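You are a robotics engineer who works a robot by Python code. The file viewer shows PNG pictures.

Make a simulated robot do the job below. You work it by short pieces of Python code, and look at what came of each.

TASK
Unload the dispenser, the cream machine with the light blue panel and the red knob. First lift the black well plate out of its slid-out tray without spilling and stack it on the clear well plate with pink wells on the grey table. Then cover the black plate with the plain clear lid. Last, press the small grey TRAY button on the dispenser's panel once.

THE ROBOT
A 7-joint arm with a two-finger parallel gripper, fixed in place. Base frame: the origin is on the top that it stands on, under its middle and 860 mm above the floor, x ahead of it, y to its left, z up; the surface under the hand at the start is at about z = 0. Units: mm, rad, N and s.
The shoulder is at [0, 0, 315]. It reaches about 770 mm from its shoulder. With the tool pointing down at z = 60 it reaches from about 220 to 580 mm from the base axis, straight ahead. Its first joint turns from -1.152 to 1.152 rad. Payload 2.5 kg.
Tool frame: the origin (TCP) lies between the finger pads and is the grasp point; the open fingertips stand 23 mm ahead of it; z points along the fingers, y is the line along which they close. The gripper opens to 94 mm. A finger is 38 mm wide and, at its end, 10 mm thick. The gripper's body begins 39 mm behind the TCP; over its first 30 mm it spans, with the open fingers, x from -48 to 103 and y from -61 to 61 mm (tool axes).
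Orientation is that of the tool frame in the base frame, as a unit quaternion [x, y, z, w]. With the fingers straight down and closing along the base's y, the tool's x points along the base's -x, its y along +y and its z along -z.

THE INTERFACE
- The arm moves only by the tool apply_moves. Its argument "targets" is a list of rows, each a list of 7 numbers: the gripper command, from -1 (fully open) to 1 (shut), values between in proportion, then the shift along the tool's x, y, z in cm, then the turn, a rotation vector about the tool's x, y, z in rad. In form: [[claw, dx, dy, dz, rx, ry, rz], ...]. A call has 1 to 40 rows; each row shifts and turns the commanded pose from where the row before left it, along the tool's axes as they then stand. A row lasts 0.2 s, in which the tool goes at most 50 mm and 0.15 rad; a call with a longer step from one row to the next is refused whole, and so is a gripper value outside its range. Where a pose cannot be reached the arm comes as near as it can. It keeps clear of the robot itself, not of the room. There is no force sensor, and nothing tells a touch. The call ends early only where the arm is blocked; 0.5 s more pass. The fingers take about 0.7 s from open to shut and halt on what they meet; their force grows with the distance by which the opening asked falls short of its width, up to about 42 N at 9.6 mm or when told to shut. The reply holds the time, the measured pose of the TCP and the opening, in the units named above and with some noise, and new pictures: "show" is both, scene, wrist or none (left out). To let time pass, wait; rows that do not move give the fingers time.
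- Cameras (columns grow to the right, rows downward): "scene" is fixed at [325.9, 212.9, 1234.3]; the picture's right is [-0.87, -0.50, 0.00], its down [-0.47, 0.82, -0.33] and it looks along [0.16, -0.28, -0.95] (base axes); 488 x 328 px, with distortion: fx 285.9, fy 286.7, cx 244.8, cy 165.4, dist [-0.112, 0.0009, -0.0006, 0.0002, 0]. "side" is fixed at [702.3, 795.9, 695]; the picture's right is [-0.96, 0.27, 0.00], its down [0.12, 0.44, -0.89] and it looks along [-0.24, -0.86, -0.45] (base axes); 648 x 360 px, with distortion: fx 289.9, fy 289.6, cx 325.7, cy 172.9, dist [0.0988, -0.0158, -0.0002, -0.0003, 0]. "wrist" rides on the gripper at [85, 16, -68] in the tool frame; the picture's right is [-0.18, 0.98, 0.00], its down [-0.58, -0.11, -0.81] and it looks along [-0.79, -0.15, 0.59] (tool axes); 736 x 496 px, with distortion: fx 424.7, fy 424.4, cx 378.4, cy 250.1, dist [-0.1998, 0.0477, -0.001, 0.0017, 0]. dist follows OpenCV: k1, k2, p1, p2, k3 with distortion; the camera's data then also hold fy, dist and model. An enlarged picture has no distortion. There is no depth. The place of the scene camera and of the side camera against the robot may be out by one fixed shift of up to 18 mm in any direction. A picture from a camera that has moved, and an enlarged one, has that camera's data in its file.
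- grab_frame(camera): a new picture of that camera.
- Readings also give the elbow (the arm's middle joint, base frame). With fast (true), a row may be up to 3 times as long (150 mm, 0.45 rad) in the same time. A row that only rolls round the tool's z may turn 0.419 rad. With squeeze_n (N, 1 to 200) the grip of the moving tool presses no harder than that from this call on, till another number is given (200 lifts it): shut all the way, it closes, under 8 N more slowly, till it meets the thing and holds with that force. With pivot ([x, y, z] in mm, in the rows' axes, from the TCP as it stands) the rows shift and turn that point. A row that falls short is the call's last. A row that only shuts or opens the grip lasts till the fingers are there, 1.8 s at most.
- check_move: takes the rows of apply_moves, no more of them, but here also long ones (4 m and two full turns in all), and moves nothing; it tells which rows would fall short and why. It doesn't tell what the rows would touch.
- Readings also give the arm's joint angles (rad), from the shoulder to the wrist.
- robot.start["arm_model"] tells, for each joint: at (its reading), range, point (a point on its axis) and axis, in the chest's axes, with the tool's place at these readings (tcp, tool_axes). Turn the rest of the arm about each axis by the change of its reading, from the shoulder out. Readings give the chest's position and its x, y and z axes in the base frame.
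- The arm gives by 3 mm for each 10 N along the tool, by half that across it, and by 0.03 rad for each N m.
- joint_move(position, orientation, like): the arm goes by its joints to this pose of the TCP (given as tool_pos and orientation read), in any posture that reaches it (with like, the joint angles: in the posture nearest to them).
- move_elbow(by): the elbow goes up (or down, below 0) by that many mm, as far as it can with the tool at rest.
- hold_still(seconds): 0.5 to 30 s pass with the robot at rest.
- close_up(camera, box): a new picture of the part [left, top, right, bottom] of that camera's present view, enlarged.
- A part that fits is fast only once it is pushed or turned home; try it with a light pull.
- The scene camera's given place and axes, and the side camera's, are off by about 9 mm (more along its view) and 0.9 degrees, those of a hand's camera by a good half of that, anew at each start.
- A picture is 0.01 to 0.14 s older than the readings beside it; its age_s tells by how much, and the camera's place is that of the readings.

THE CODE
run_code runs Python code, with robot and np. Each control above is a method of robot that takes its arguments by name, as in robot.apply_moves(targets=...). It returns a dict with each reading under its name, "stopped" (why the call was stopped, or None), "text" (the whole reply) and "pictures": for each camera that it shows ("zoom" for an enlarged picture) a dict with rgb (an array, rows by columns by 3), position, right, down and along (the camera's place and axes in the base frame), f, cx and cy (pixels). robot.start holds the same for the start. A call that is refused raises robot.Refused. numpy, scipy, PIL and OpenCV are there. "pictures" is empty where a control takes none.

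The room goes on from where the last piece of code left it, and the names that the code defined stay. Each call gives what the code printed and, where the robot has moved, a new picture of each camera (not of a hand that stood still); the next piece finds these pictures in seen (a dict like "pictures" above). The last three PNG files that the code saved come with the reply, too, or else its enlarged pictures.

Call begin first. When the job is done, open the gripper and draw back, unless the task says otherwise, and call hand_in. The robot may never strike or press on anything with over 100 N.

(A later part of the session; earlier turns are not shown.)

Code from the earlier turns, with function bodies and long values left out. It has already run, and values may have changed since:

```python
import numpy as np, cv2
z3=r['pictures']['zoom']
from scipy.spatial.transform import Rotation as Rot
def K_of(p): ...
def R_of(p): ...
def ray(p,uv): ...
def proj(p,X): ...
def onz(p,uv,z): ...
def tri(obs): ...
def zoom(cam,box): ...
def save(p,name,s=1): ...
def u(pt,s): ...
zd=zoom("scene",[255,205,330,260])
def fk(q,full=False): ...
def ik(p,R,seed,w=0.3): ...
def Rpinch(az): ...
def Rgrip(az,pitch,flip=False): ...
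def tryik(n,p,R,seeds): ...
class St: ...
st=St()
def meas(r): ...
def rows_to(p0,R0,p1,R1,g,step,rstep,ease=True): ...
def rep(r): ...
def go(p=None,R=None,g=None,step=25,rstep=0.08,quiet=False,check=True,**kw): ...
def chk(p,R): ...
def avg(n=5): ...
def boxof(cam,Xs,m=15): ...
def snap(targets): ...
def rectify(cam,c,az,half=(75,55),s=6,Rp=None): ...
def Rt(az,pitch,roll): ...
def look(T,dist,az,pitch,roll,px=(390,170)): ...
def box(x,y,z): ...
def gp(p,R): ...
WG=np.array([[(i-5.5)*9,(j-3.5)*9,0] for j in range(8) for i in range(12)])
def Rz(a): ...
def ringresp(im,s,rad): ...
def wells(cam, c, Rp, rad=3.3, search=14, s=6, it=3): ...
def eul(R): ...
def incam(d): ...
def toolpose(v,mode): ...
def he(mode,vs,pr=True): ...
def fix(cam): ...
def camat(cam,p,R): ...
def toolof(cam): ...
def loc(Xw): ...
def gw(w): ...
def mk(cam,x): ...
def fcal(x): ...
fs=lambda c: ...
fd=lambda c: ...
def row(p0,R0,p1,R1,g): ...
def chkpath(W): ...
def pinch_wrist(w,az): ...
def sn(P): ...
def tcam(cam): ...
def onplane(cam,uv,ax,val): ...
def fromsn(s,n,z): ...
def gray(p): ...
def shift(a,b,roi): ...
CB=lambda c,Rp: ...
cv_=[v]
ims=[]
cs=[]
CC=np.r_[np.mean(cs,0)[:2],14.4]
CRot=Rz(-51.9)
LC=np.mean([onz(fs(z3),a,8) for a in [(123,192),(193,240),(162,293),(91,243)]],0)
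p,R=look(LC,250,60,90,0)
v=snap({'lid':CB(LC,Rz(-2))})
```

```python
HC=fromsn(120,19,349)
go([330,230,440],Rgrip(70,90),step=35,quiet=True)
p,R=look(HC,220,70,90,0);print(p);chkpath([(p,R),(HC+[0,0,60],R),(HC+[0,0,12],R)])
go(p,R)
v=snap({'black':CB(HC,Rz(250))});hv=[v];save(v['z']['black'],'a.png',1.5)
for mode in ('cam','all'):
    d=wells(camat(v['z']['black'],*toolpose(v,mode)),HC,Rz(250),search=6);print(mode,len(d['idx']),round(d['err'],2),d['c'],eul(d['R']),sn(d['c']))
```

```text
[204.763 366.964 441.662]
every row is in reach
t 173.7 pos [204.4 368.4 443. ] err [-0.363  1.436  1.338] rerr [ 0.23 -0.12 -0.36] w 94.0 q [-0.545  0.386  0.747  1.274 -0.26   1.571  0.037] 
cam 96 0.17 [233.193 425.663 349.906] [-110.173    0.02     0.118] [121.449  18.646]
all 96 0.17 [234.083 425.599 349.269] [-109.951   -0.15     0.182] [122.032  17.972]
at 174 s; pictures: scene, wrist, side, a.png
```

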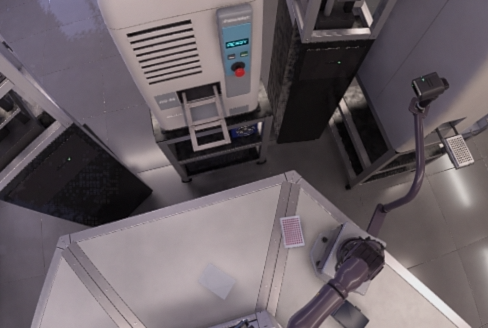

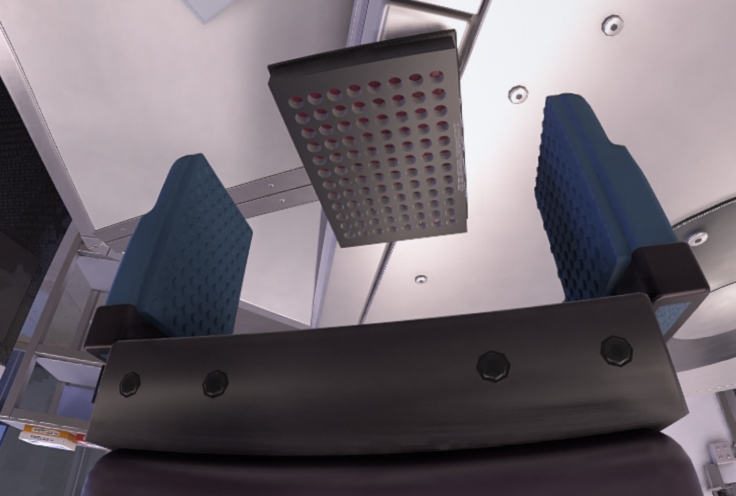

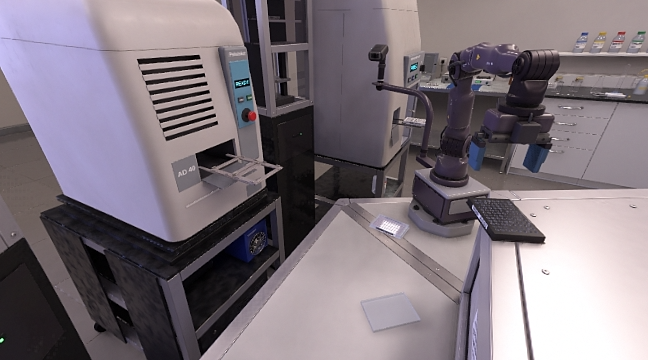

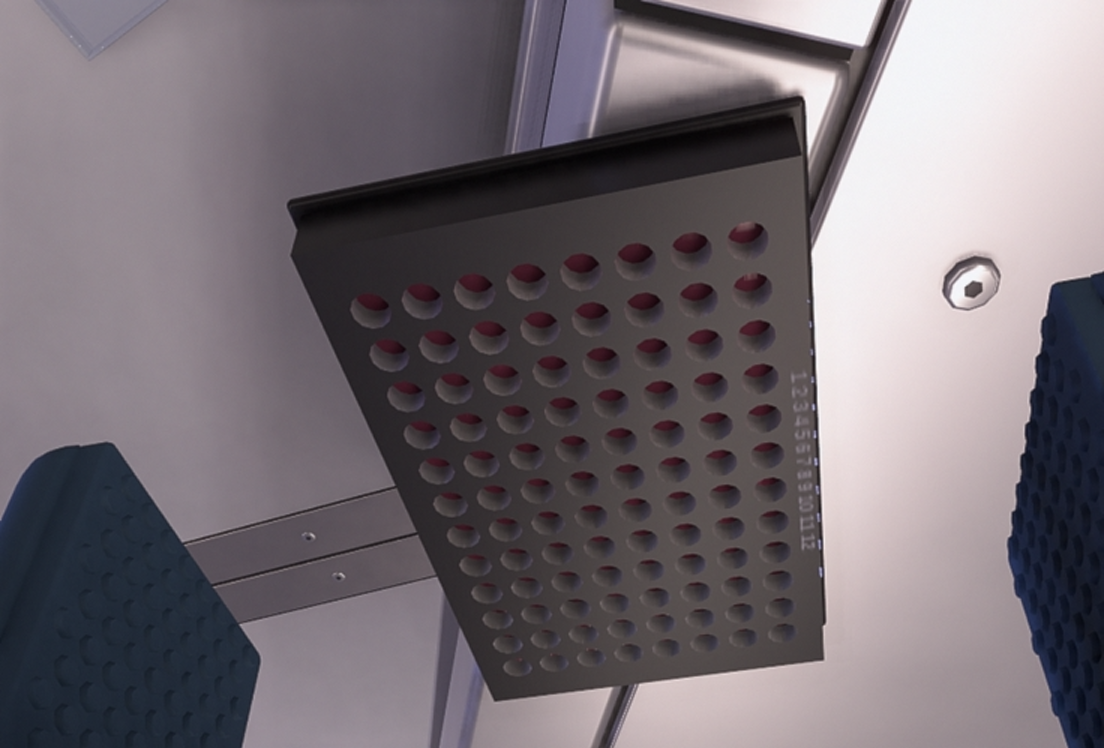

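```python
HC=np.array([233.7,425.6,349.3]);Rg=Rgrip(70,90)
go(HC+[0,0,55],Rg,step=20,quiet=True);go(HC+[0,0,32],Rg,step=8)
def intool(c_guess,R_guess,search=3,box_=(215,0,575,330)):
    robot.hold_still(seconds=.5)
    z=zoom('wrist',list(box_));d=wells(tcam(z),st.R.T@(np.array(c_guess)-st.p),st.R.T@R_guess,search=search)
    print('n',len(d['idx']),'err',round(d['err'],2),'c in tool',d['c'],'rot',np.degrees(Rot.from_matrix(d['R']@np.diag([1,-1,-1.])).as_rotvec()))
    return d,z
d,z=intool(HC,Rz(250));save(z,'a.png',1.5)
```

```text
t 177.6 pos [233.6 425.6 384. ] err [-0.1  0.   2.7] rerr [-0.    0.    0.05] w 94.0 q [-0.695  0.644  0.682  1.091 -0.389  1.525  0.07 ] 
n 89 err 0.17 c in tool [ 0.616 -0.593 33.515] rot [ 0.155  0.258 -0.017]
at 178 s; pictures: scene, wrist, side, a.png
```

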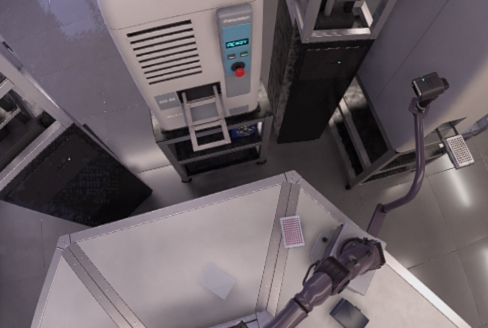

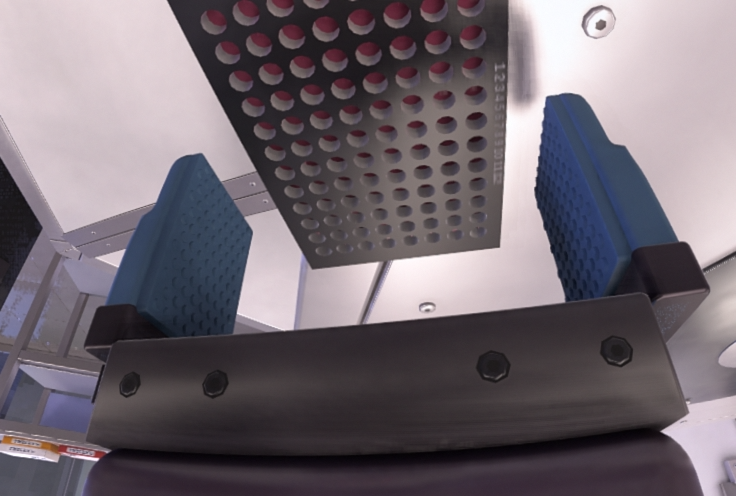

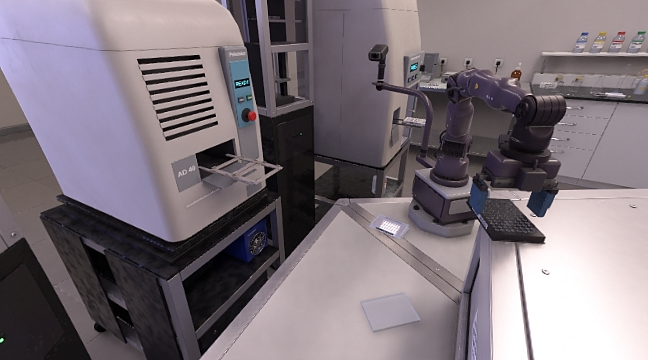

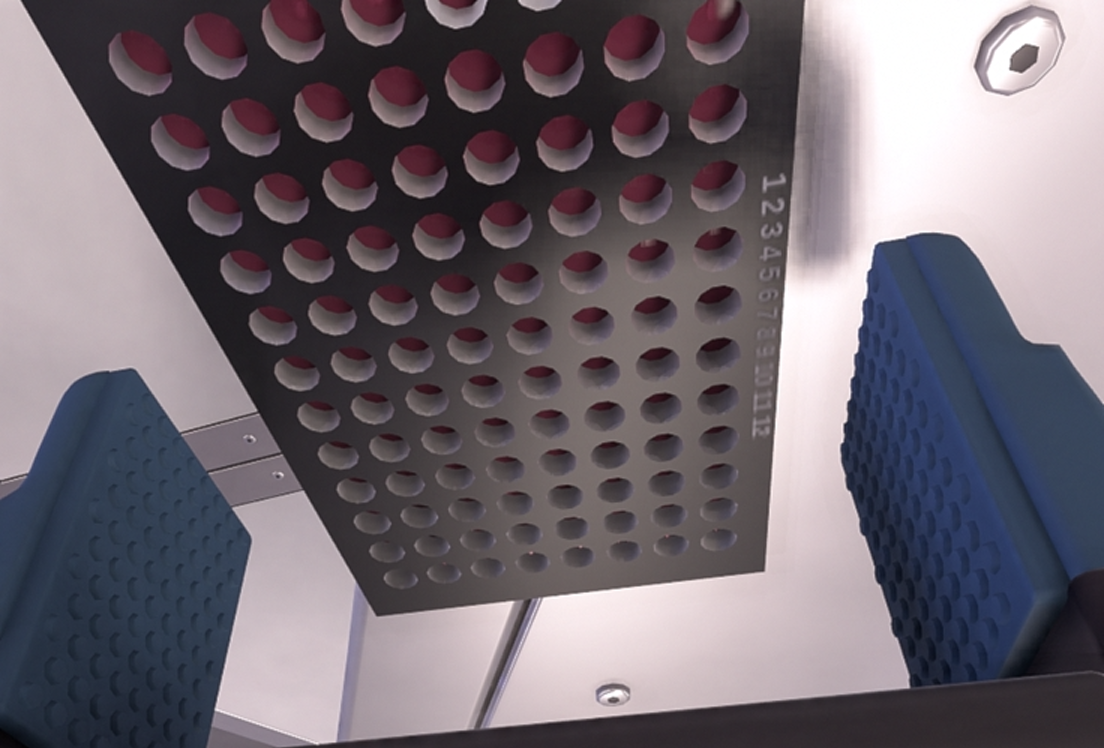

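```python
go(st.p+st.R@[0.6,-0.6,21.2],step=4)
d,z=intool(HC,Rz(250))
if abs(d['c'][1])<1.5 and abs(d['c'][2]-12.2)<1.0:
    go(g=gw(87))
    go(g=1,squeeze_n=6);rep(robot.hold_still(seconds=1.0))
    go(g=1,squeeze_n=25);rep(robot.hold_still(seconds=.5))
    d,z=intool(HC,Rz(250))
save(z,'a.png',1.5);save(zoom('side',[450,170,570,250]),'b.png',2)
```

```text
t 180.4 pos [233.3 425.2 361.9] err [-0.759  0.369  1.8  ] rerr [-0.    0.    0.05] w 94.0 q [-0.682  0.646  0.677  1.164 -0.389  1.454  0.079] 
n 92 err 0.14 c in tool [-0.33  -0.808 12.102] rot [ 0.112  0.212 -0.015]
t 181.4 pos [233.2 425.3 361.9] err [-0.859  0.469  1.8  ] rerr [-0.    0.    0.05] w 87.0 q [-0.682  0.646  0.677  1.164 -0.389  1.454  0.079] 
t 182.2 pos [233.2 425.3 361.9] err [-0.859  0.469  1.8  ] rerr [ 0.16 -0.03  0.05] w 80.8 q [-0.682  0.646  0.677  1.164 -0.389  1.454  0.079] 
t 183.2 pos [233.2 425.3 361.9] err [-0.859  0.469  1.8  ] rerr [ 0.16 -0.03  0.05] w 80.8 q [-0.682  0.646  0.677  1.164 -0.389  1.454  0.079] 
t 183.7 pos [233.2 425.3 361.9] err [-0.859  0.469  1.8  ] rerr [ 0.16 -0.03  0.05] w 80.5 q [-0.682  0.646  0.677  1.164 -0.389  1.454  0.079] 
t 184.2 pos [233.2 425.3 361.9] err [-0.859  0.469  1.8  ] rerr [ 0.16 -0.03  0.05] w 80.5 q [-0.682  0.646  0.677  1.164 -0.389  1.454  0.079] 
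n 91 err 0.16 c in tool [-0.312 -0.178 12.115] rot [ 0.123  0.268 -0.059]
at 185 s; pictures: scene, wrist, side, a.png, b.png
```

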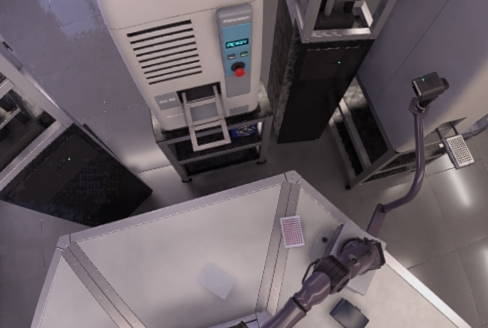

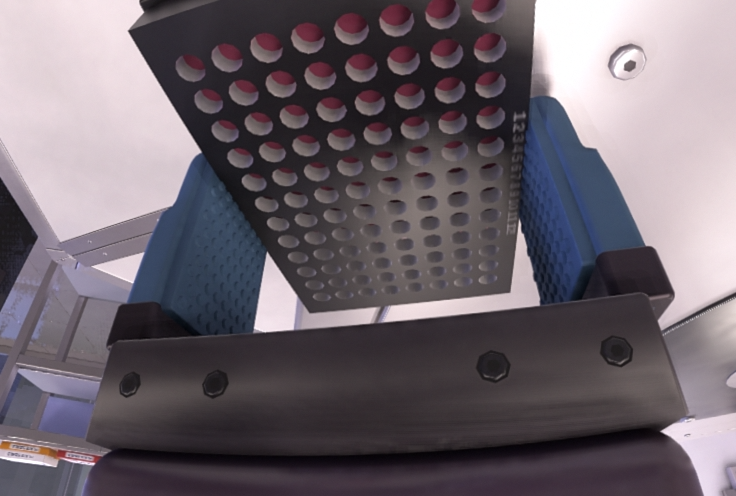

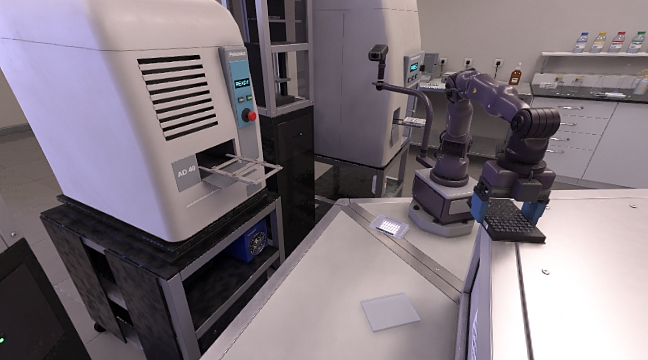

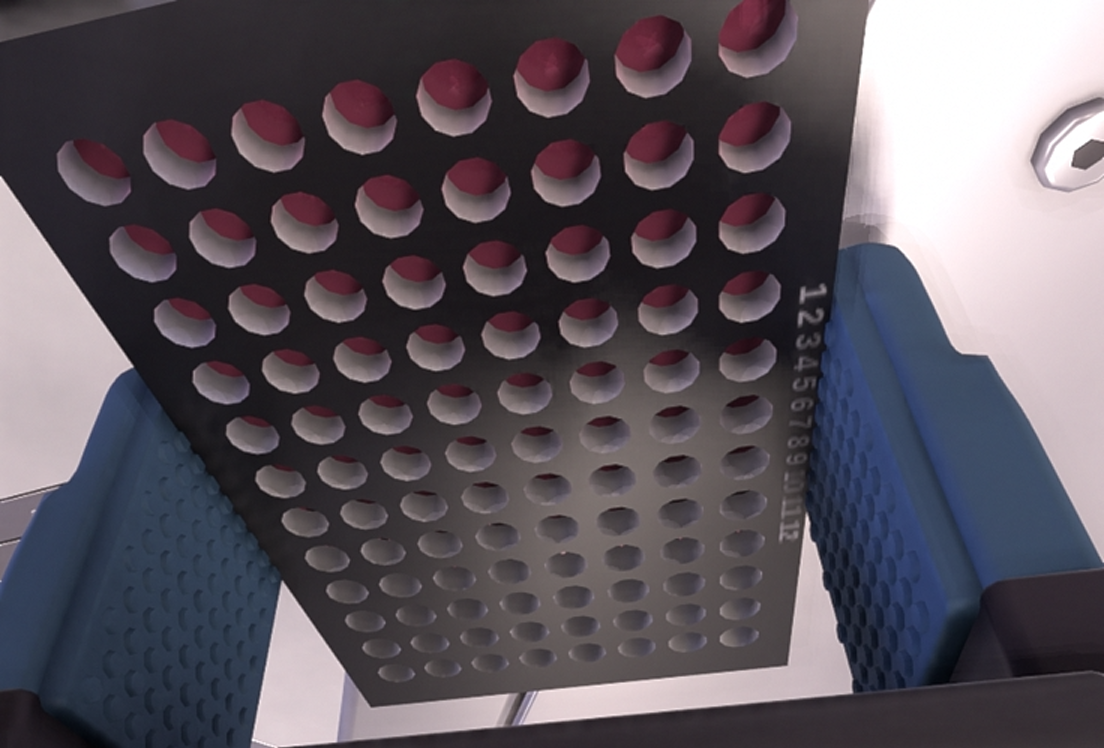

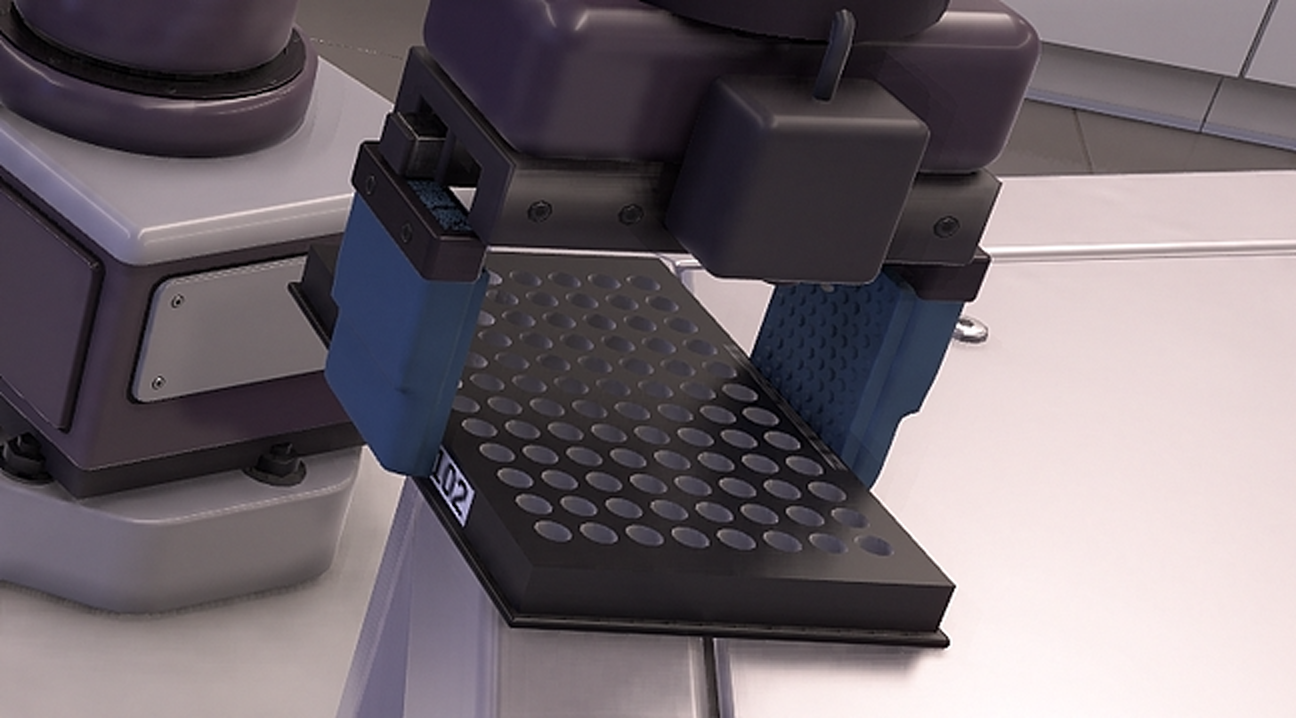

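```python
go(g=1,squeeze_n=35,quiet=True)
go(st.p+[0,0,10],step=3,quiet=True)
held=lambda: intool(st.p+st.R@[-0.3,-0.2,12.1],st.R@np.diag([1,-1,-1.]))
d,z=held()
assert abs(d['c'][2]-12.1)<1
go(st.p+[0,0,25],step=8,quiet=True)
Rs=Rgrip(128.15,90)
Wp=[([330,230,390],Rgrip(85,90)),([340,70,230],Rgrip(110,90)),([270,-20,105],Rs),([232,-8,62],Rs),([220.2,.6,50],Rs),([220.2,.6,41],Rs)]
chkpath(Wp)
for p,R in Wp[:3]: go(p,R,step=16,rstep=0.04)
d,z=held();save(z,'a.png',1.5)
```

```text
n 88 err 0.13 c in tool [-0.31  -0.168 12.114] rot [ 0.106  0.267 -0.075]
every row is in reach
t 193.3 pos [328.8 231.3 390.5] err [-1.2  1.3  0.5] rerr [ 0.25  0.07 -0.19] w 80.2 q [-0.066  0.312  0.691  1.527 -0.197  1.372 -0.707] 
t 197.4 pos [340.2  70.3 229.4] err [ 0.2  0.3 -0.6] rerr [ 0.09 -0.07 -0.21] w 80.2 q [ 0.36   0.361  0.653  2.058 -0.298  0.812 -1.447] 
t 201.0 pos [269.7 -19.3 105.1] err [-0.3  0.7  0.1] rerr [ 0.05  0.1  -0.1 ] w 80.2 q [ 0.426  0.557  0.38   2.384 -0.71   0.305 -1.648] 
n 90 err 0.12 c in tool [-0.31  -0.129 12.119] rot [ 0.066  0.285 -0.083]
at 201 s; pictures: scene, wrist, side, a.png
```

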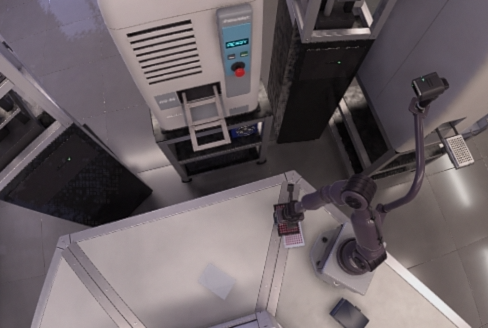

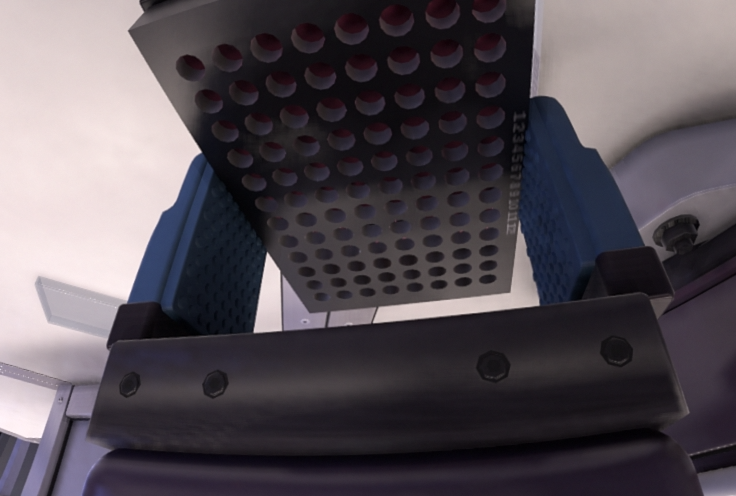

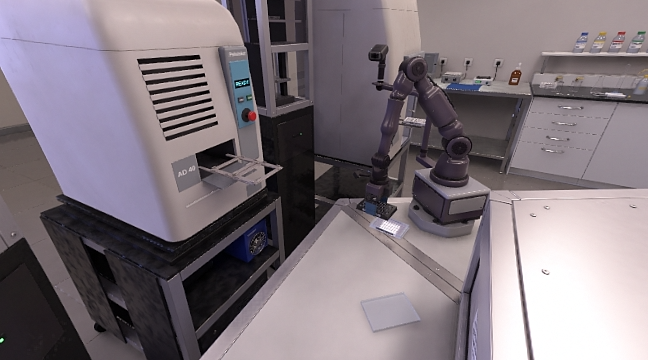

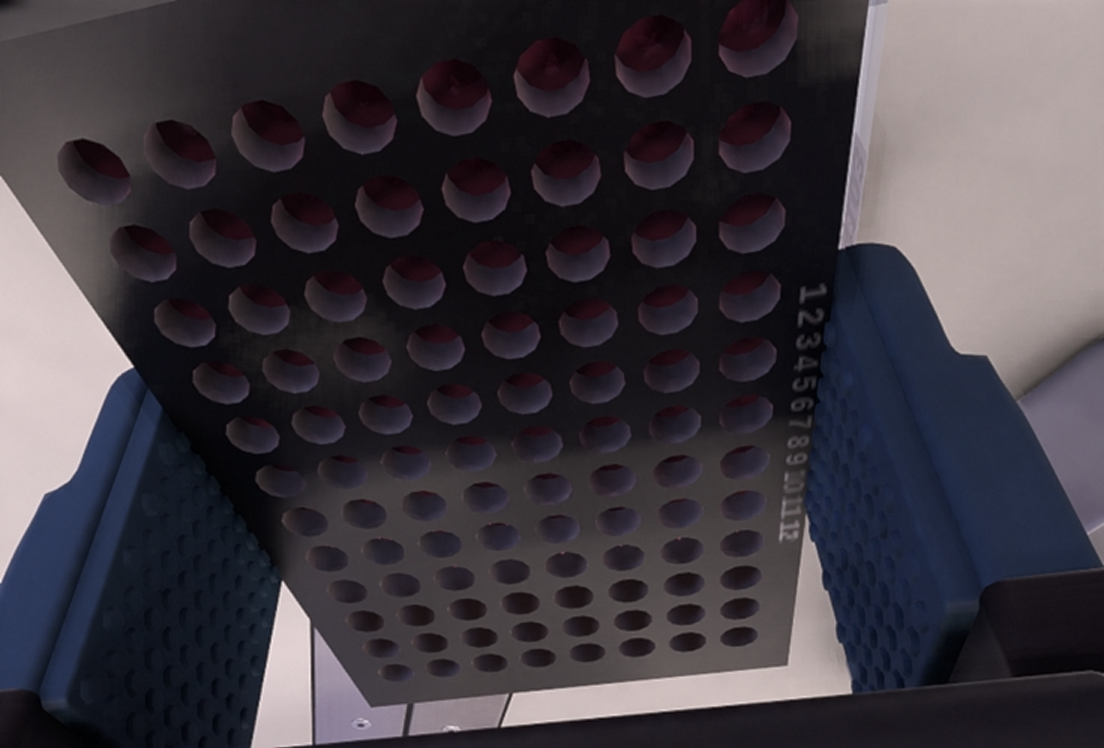

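```python
go([232,-8,62],Rs,step=10,quiet=True)
go(np.r_[CC[:2],46]-Rs@[-0.3,-0.15,0],Rs,step=4)
robot.hold_still(seconds=.5)
s1=zoom('scene',[255,205,330,260]);s2=zoom('side',[350,195,440,250]);w1=robot.grab_frame(camera='wrist')['pictures']['wrist']
save(s1,'a.png',2);save(s2,'b.png',2);print(toolof(w1)[0],st.p)
```

```text
t 205.9 pos [219.7   1.7  47.2] err [-0.546  1.379  1.2  ] rerr [ 0.05  0.1  -0.2 ] w 80.2 q [-0.152  0.74  -0.138  2.505 -0.771 -0.134 -1.419] 
[219.447   2.077  47.432] [220.246   0.321  46.   ]
at 206 s; pictures: scene, wrist, side, a.png, b.png
```

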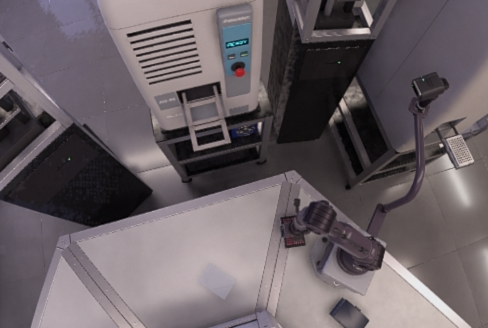

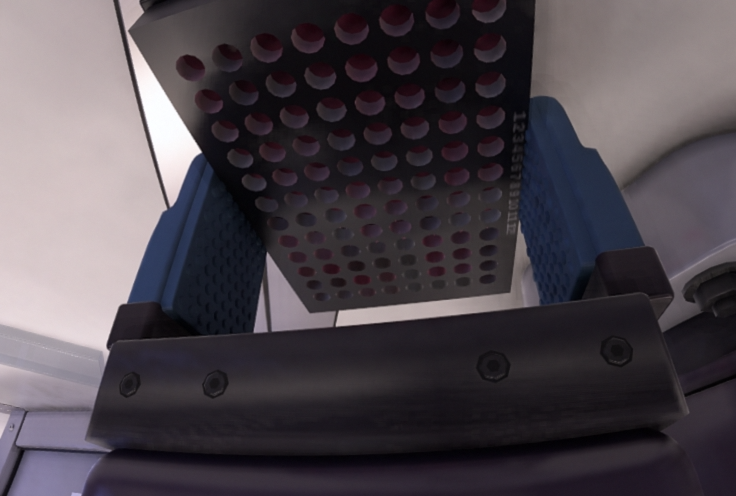

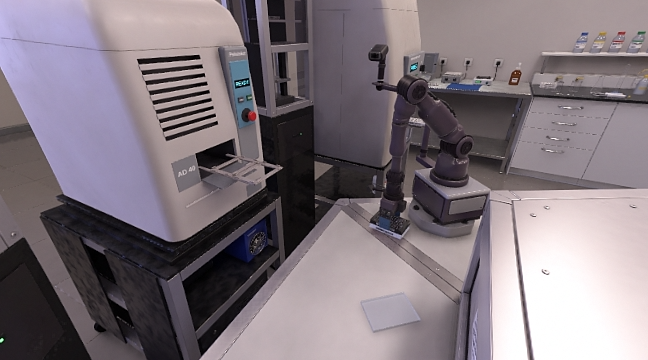

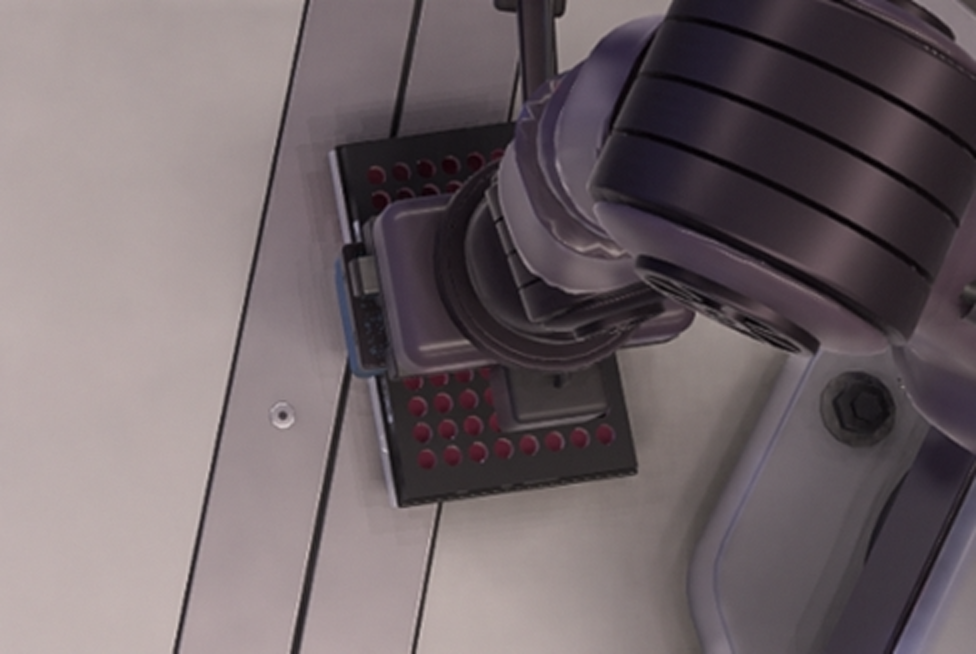

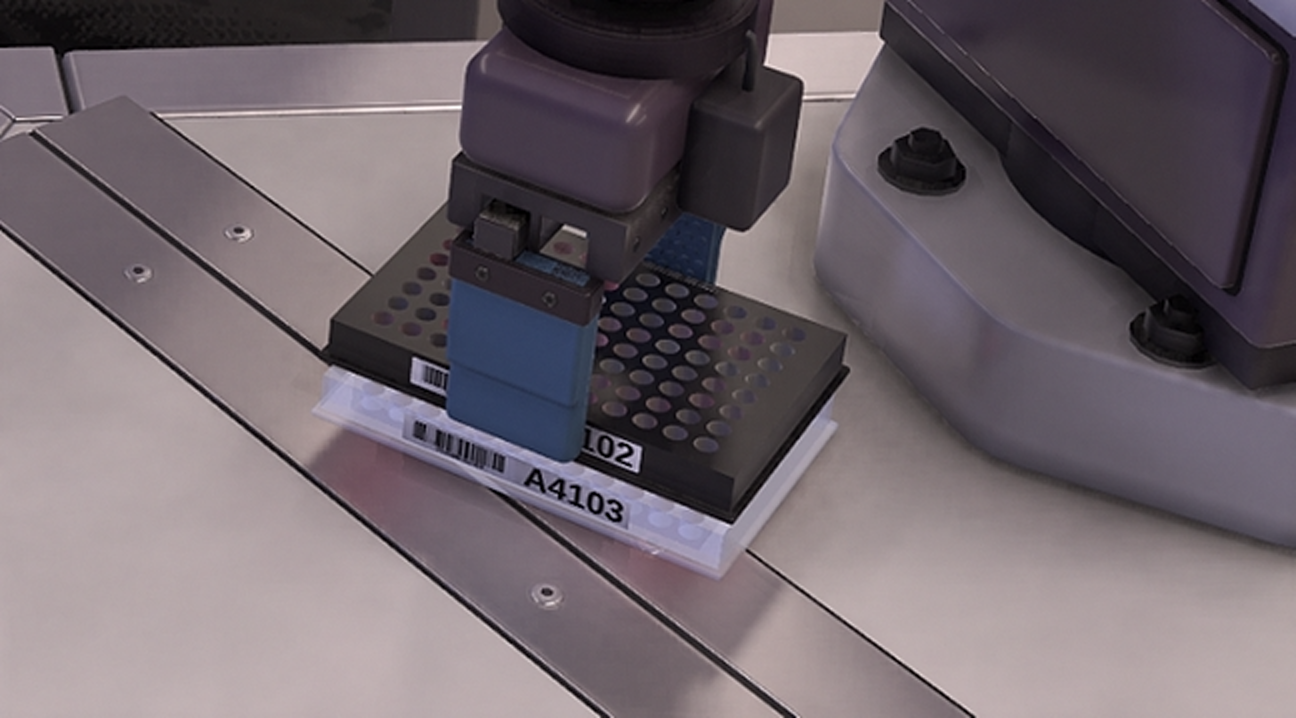

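```python
D=[]
for (a,b),(c,e) in zip([((336,146),(320,356)),((401,506),(731,520)),((637,473),(850,369))],[((330,151),(313,411)),((393,506),(718,576)),((627,473),(838,425))]):
    Xb_,e1=tri([(fs(s1),u(a,2)),(fd(s2),u(b,2))]);Xc_,e2=tri([(fs(s1),u(c,2)),(fd(s2),u(e,2))]);D.append(Xb_-Xc_);print(Xb_,Xc_,Xb_-Xc_,e1,e2)
D=np.mean(D,0);print(D,CRot.T@D)
dl=wells(fs(zd),[215.3,3,10],Rz(-51.9),search=2,s=4);print(len(dl['idx']),dl['err'],dl['c'],eul(dl['R']))
# liquid discs of clear plate and mouths of black plate on known planes, scene camera only
cl=np.mean([onz(fs(zd),uv,9.7)-CRot@WG[i] for uv,i in zip(dl['uv'],dl['idx'])],0);print('clear',cl)
db_=wells(fs(s1),[215.3,3,34.5],Rz(-51.9),search=2,s=4);print(len(db_['idx']),db_['err'])
bl=np.median([onz(fs(s1),uv,34.5)-CRot@WG[i] for uv,i in zip(db_['uv'],db_['idx'])],0);print('black',bl,bl-cl)
```

```text
[288.079 -19.469  21.64 ] [288.362 -20.566   1.095] [-0.283  1.097 20.545] [0.1, 0.1] [0.2, 0.2]
[209.34   79.943  21.816] [210.003  79.145   1.812] [-0.664  0.798 20.004] [0.2, 0.2] [0.4, 0.4]
[142.587  28.19   22.131] [142.46   26.796   0.92 ] [ 0.127  1.395 21.211] [0.1, 0.1] [0.1, 0.1]
[-0.273  1.097 20.587] [-1.032  0.462 20.587]
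96 0.051387984455813815 [216.247   4.246  17.459] [-51.976   0.589  -0.007]
clear [215.53    2.951   9.7  ]
46 0.8323232633438871
black [215.683   4.253  34.5  ] [ 0.153  1.302 24.8  ]
at 206 s; pictures: none, as the robot has not moved
```

```python
go(st.p+[0.1,-1.2,-3],step=2)
def touchdown(bx,roi,pxmm,nmax,stepmm=1.0):
    robot.hold_still(seconds=.5);ref=zoom('wrist',bx);prev=np.zeros(2);first=None
    for i in range(nmax):
        go(st.p-[0,0,stepmm],quiet=True);r=robot.hold_still(seconds=.5)
        z=zoom('wrist',bx);s,m=shift(ref,z,roi);stp=s-prev
        if first is None: first=stp
        fr=float(stp@first/(first@first));print(round(st.p[2],1),r['tool_pos'][2],stp,round(m,2),'frac',round(fr,2))
        if fr<0.6: break
        prev=s
    return z
bx2=[620,230,736,330];z=zoom('wrist',bx2);save(z,'a.png');print(z['rgb'].shape)
```

```text
t 207.4 pos [219.5   0.3  43.2] err [-0.846  1.179  0.2  ] rerr [ 0.05  0.1  -0.1 ] w 80.2 q [-0.161  0.759 -0.152  2.499 -0.768 -0.152 -1.424] 
(499, 736, 3)
at 207 s; pictures: scene, wrist, side, a.png
```

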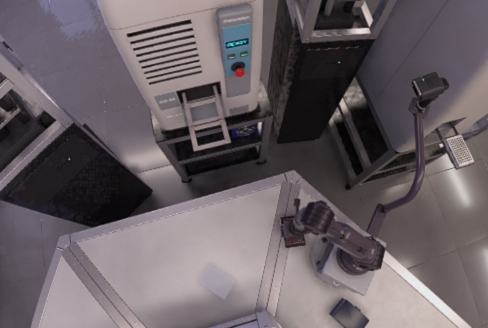

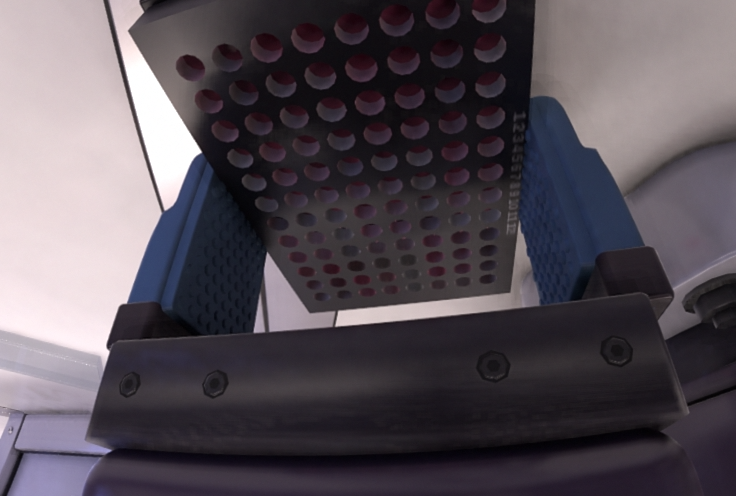

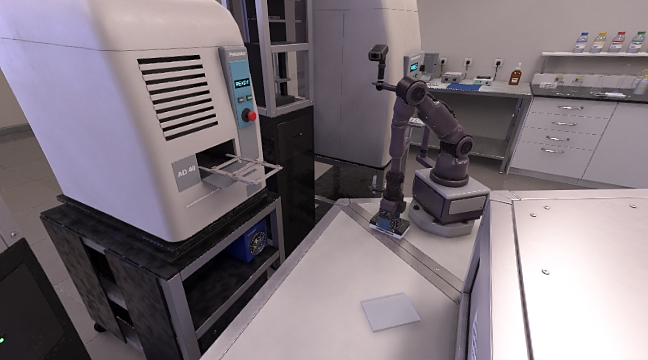

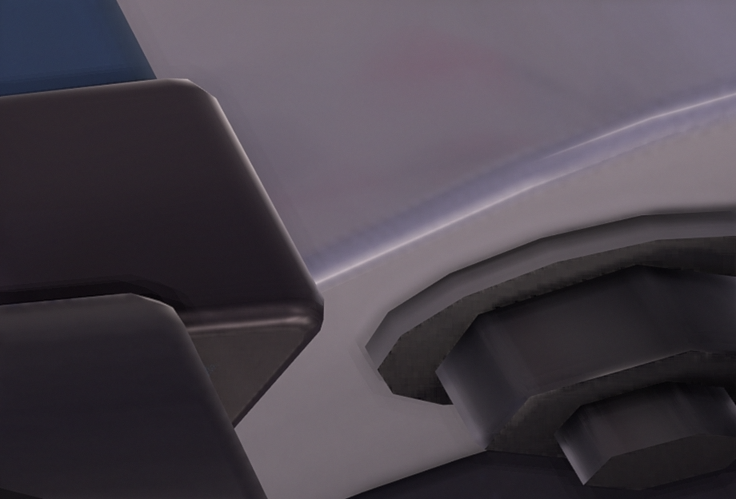

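```python
z=touchdown(bx2,(360,250,520,380),None,6)
d,z=held()
s2=zoom('side',[360,200,425,245]);save(s2,'b.png',2)
```

```text
42.0 43.3 [-0.362 -0.301] 1.0 frac 1.0
41.0 42.7 [ 8.64 14.55] 1.0 frac -33.87
n 94 err 0.19 c in tool [-0.312 -0.107 12.132] rot [ 0.003  0.277 -0.137]
at 210 s; pictures: scene, wrist, side, b.png
```

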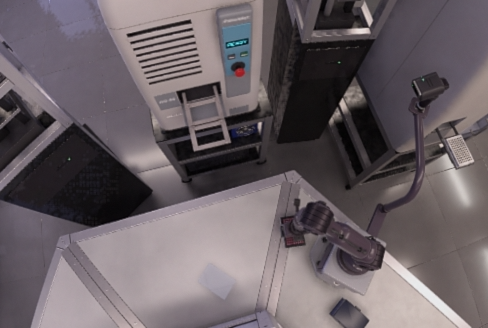

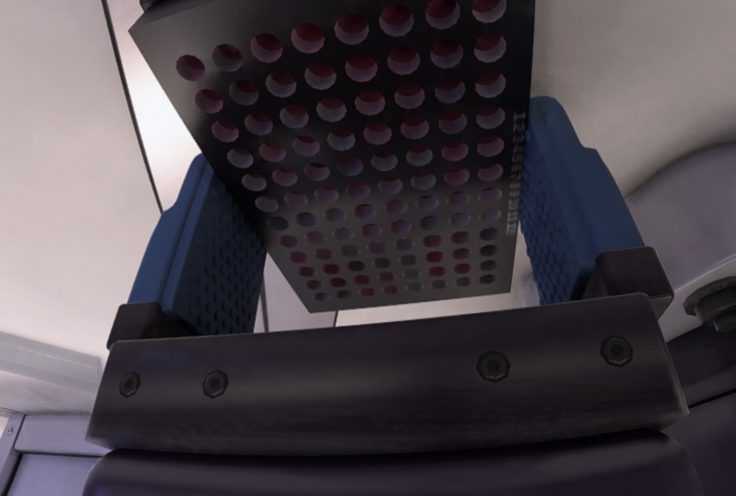

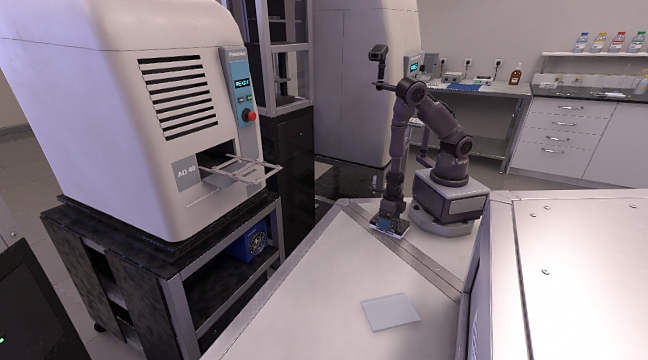

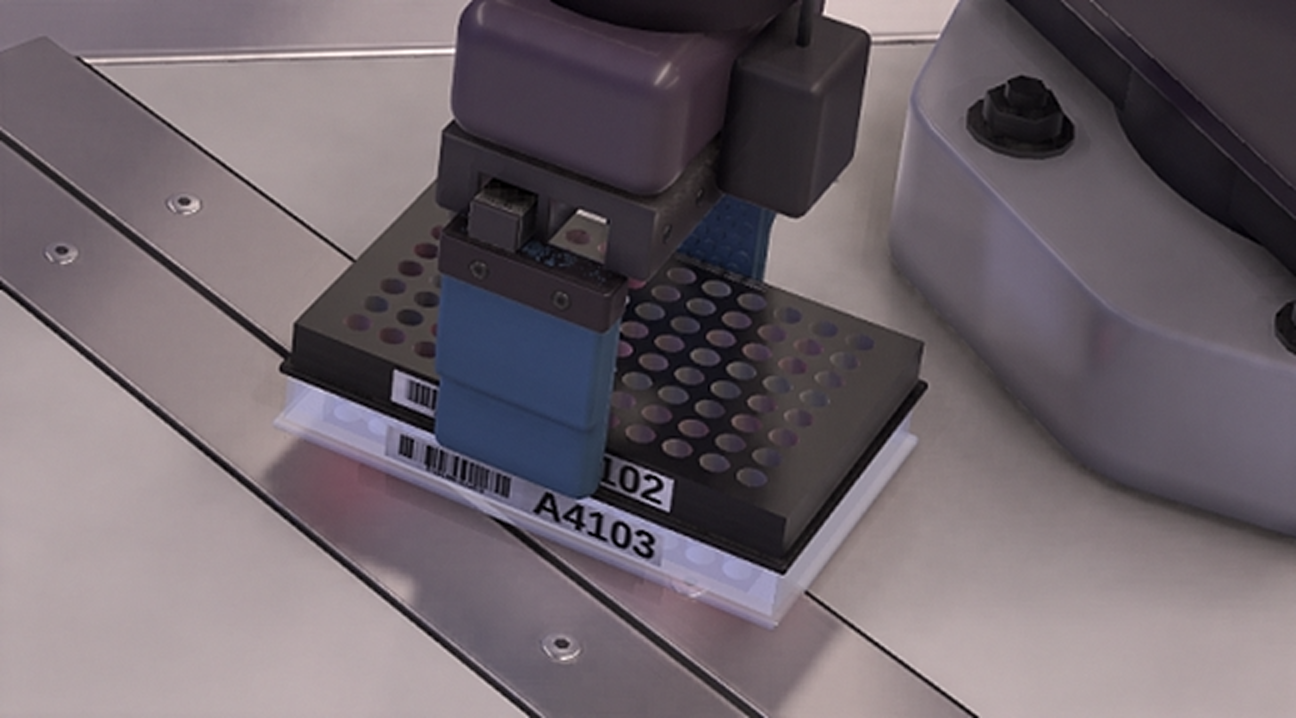

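```python
def touchdown(bx,roi,exp,nmax,stepmm=1.0):
    exp=np.array(exp,float);robot.hold_still(seconds=.5);ref=zoom('wrist',bx);prev=0;lost=0
    for i in range(nmax):
        go(st.p-[0,0,stepmm],quiet=True);r=robot.hold_still(seconds=.5)
        z=zoom('wrist',bx);s,m=shift(ref,z,roi);dn=float(s@exp/(exp@exp));lost=(i+1)*stepmm-dn
        print(round(st.p[2],1),r['tool_pos'],s,round(m,2),'down',round(dn,2),'lost',round(lost,2))
        if lost>1.3: break
    return z
z=touchdown(bx2,(380,270,540,400),(8.6,14.5),5)
d,z=held()
s2=zoom('side',[360,200,425,245]);save(s2,'b.png',2)
```

```text
40.0 [220.0, 2.0, 42.2] [ 8.69  13.009] 1.0 down 0.93 lost 0.07
39.0 [219.9, 2.0, 42.1] [ 8.538 13.829] 0.99 down 0.96 lost 1.04
38.0 [219.9, 2.0, 42.1] [ 8.762 14.724] 0.99 down 1.02 lost 1.98
n 93 err 0.17 c in tool [-0.31 -0.11 12.13] rot [ 0.005  0.275 -0.132]
at 214 s; pictures: scene, wrist, side, b.png
```

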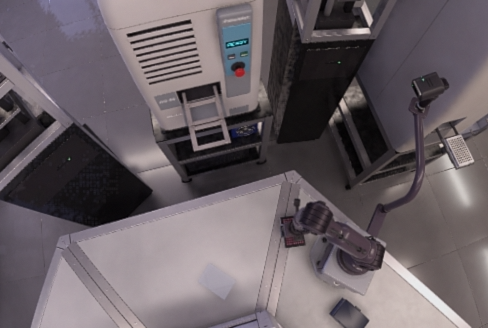

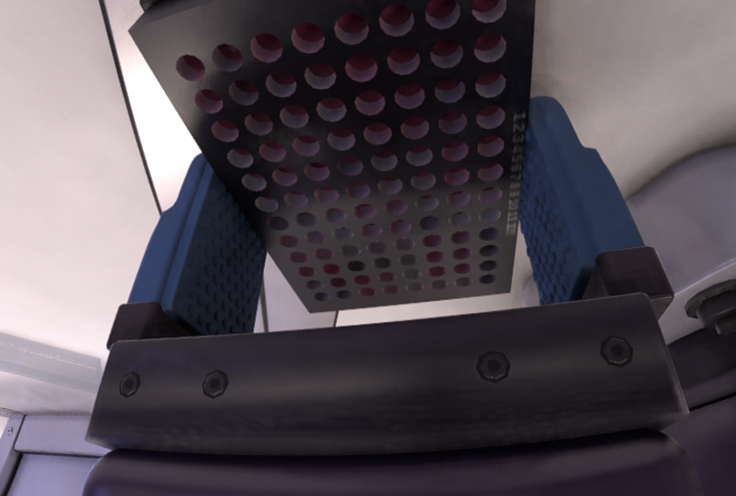

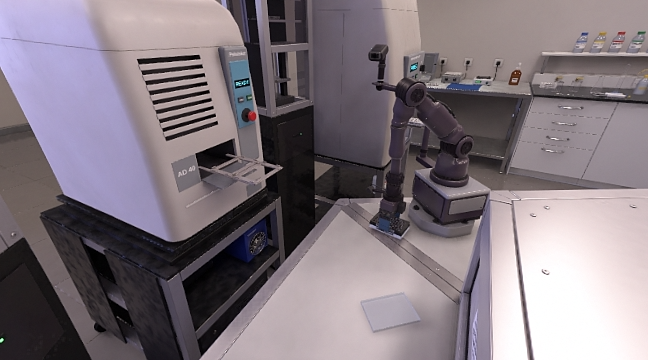

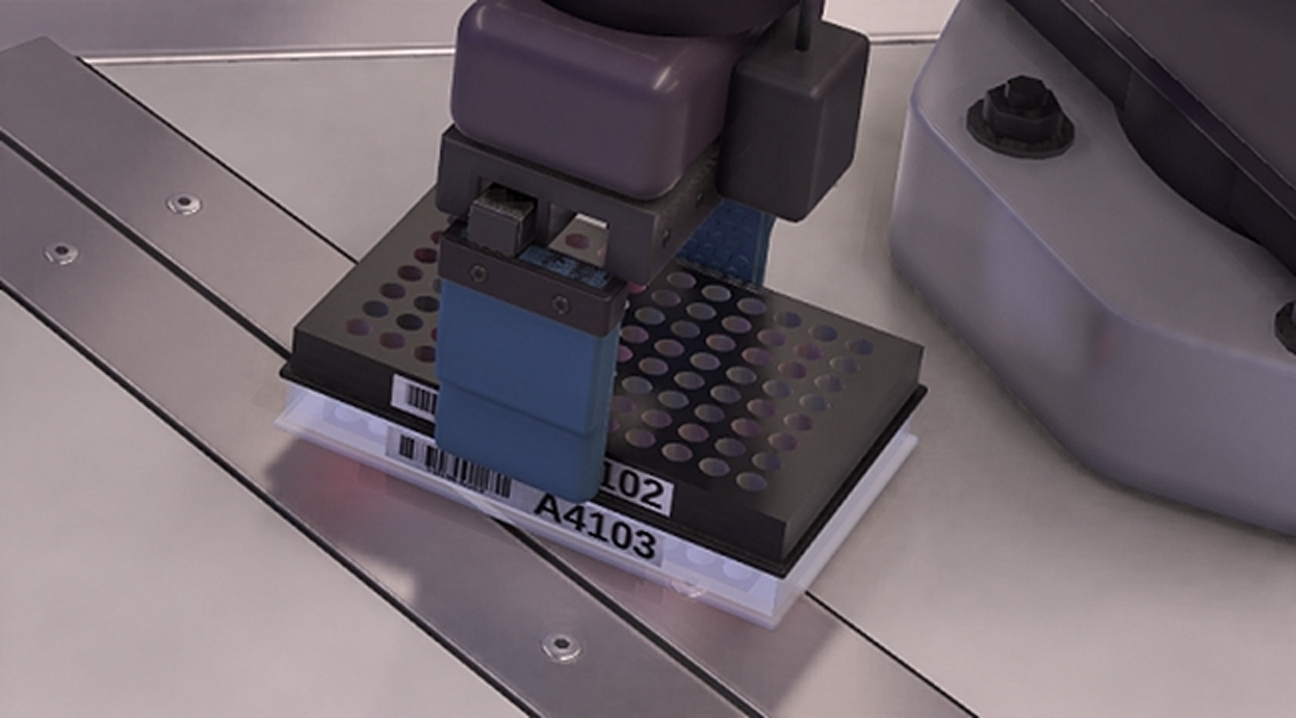

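```python
go(st.p+[0,0,1.6],quiet=True)
go(g=1,squeeze_n=5,quiet=True)
go(g=-1)
robot.hold_still(seconds=.5)
d,z=held()
go(st.p+[0,0,22],step=5,quiet=True)
go([238,-28,85],Rgrip(128,90),step=12,squeeze_n=200)
SC=np.array([220.2,0.6,28.7])
v=snap({'black':CB(SC,CRot)});sv=[v];save(v['z']['black'],'a.png',1.5)
for mode in ('cam','all'):
    d=wells(camat(v['z']['black'],*toolpose(v,mode)),SC,CRot,search=3);print(mode,len(d['idx']),round(d['err'],2),d['c'],eul(d['R']))
s2=zoom('side',[360,200,425,245]);save(s2,'b.png',2)
```

```text
t 215.3 pos [219.8   2.1  42.1] err [-0.546  2.979  2.5  ] rerr [ 0.2   0.16 -0.1 ] w 93.9 q [-0.166  0.77  -0.157  2.496 -0.764 -0.162 -1.424] 
n 91 err 0.16 c in tool [-0.308 -0.092 12.099] rot [ 0.008  0.272 -0.135]
t 220.3 pos [236.7 -26.3  86.3] err [-1.3  1.7  1.3] rerr [0.05 0.1  0.05] w 93.9 q [ 0.305  0.576  0.199  2.484 -0.86   0.14  -1.52 ] 
cam 94 0.18 [218.024   0.208  28.043] [-51.756  -0.019  -0.008]
all 94 0.18 [219.048   0.241  28.313] [-51.772  -0.037  -0.005]
at 221 s; pictures: scene, wrist, side, a.png, b.png
```

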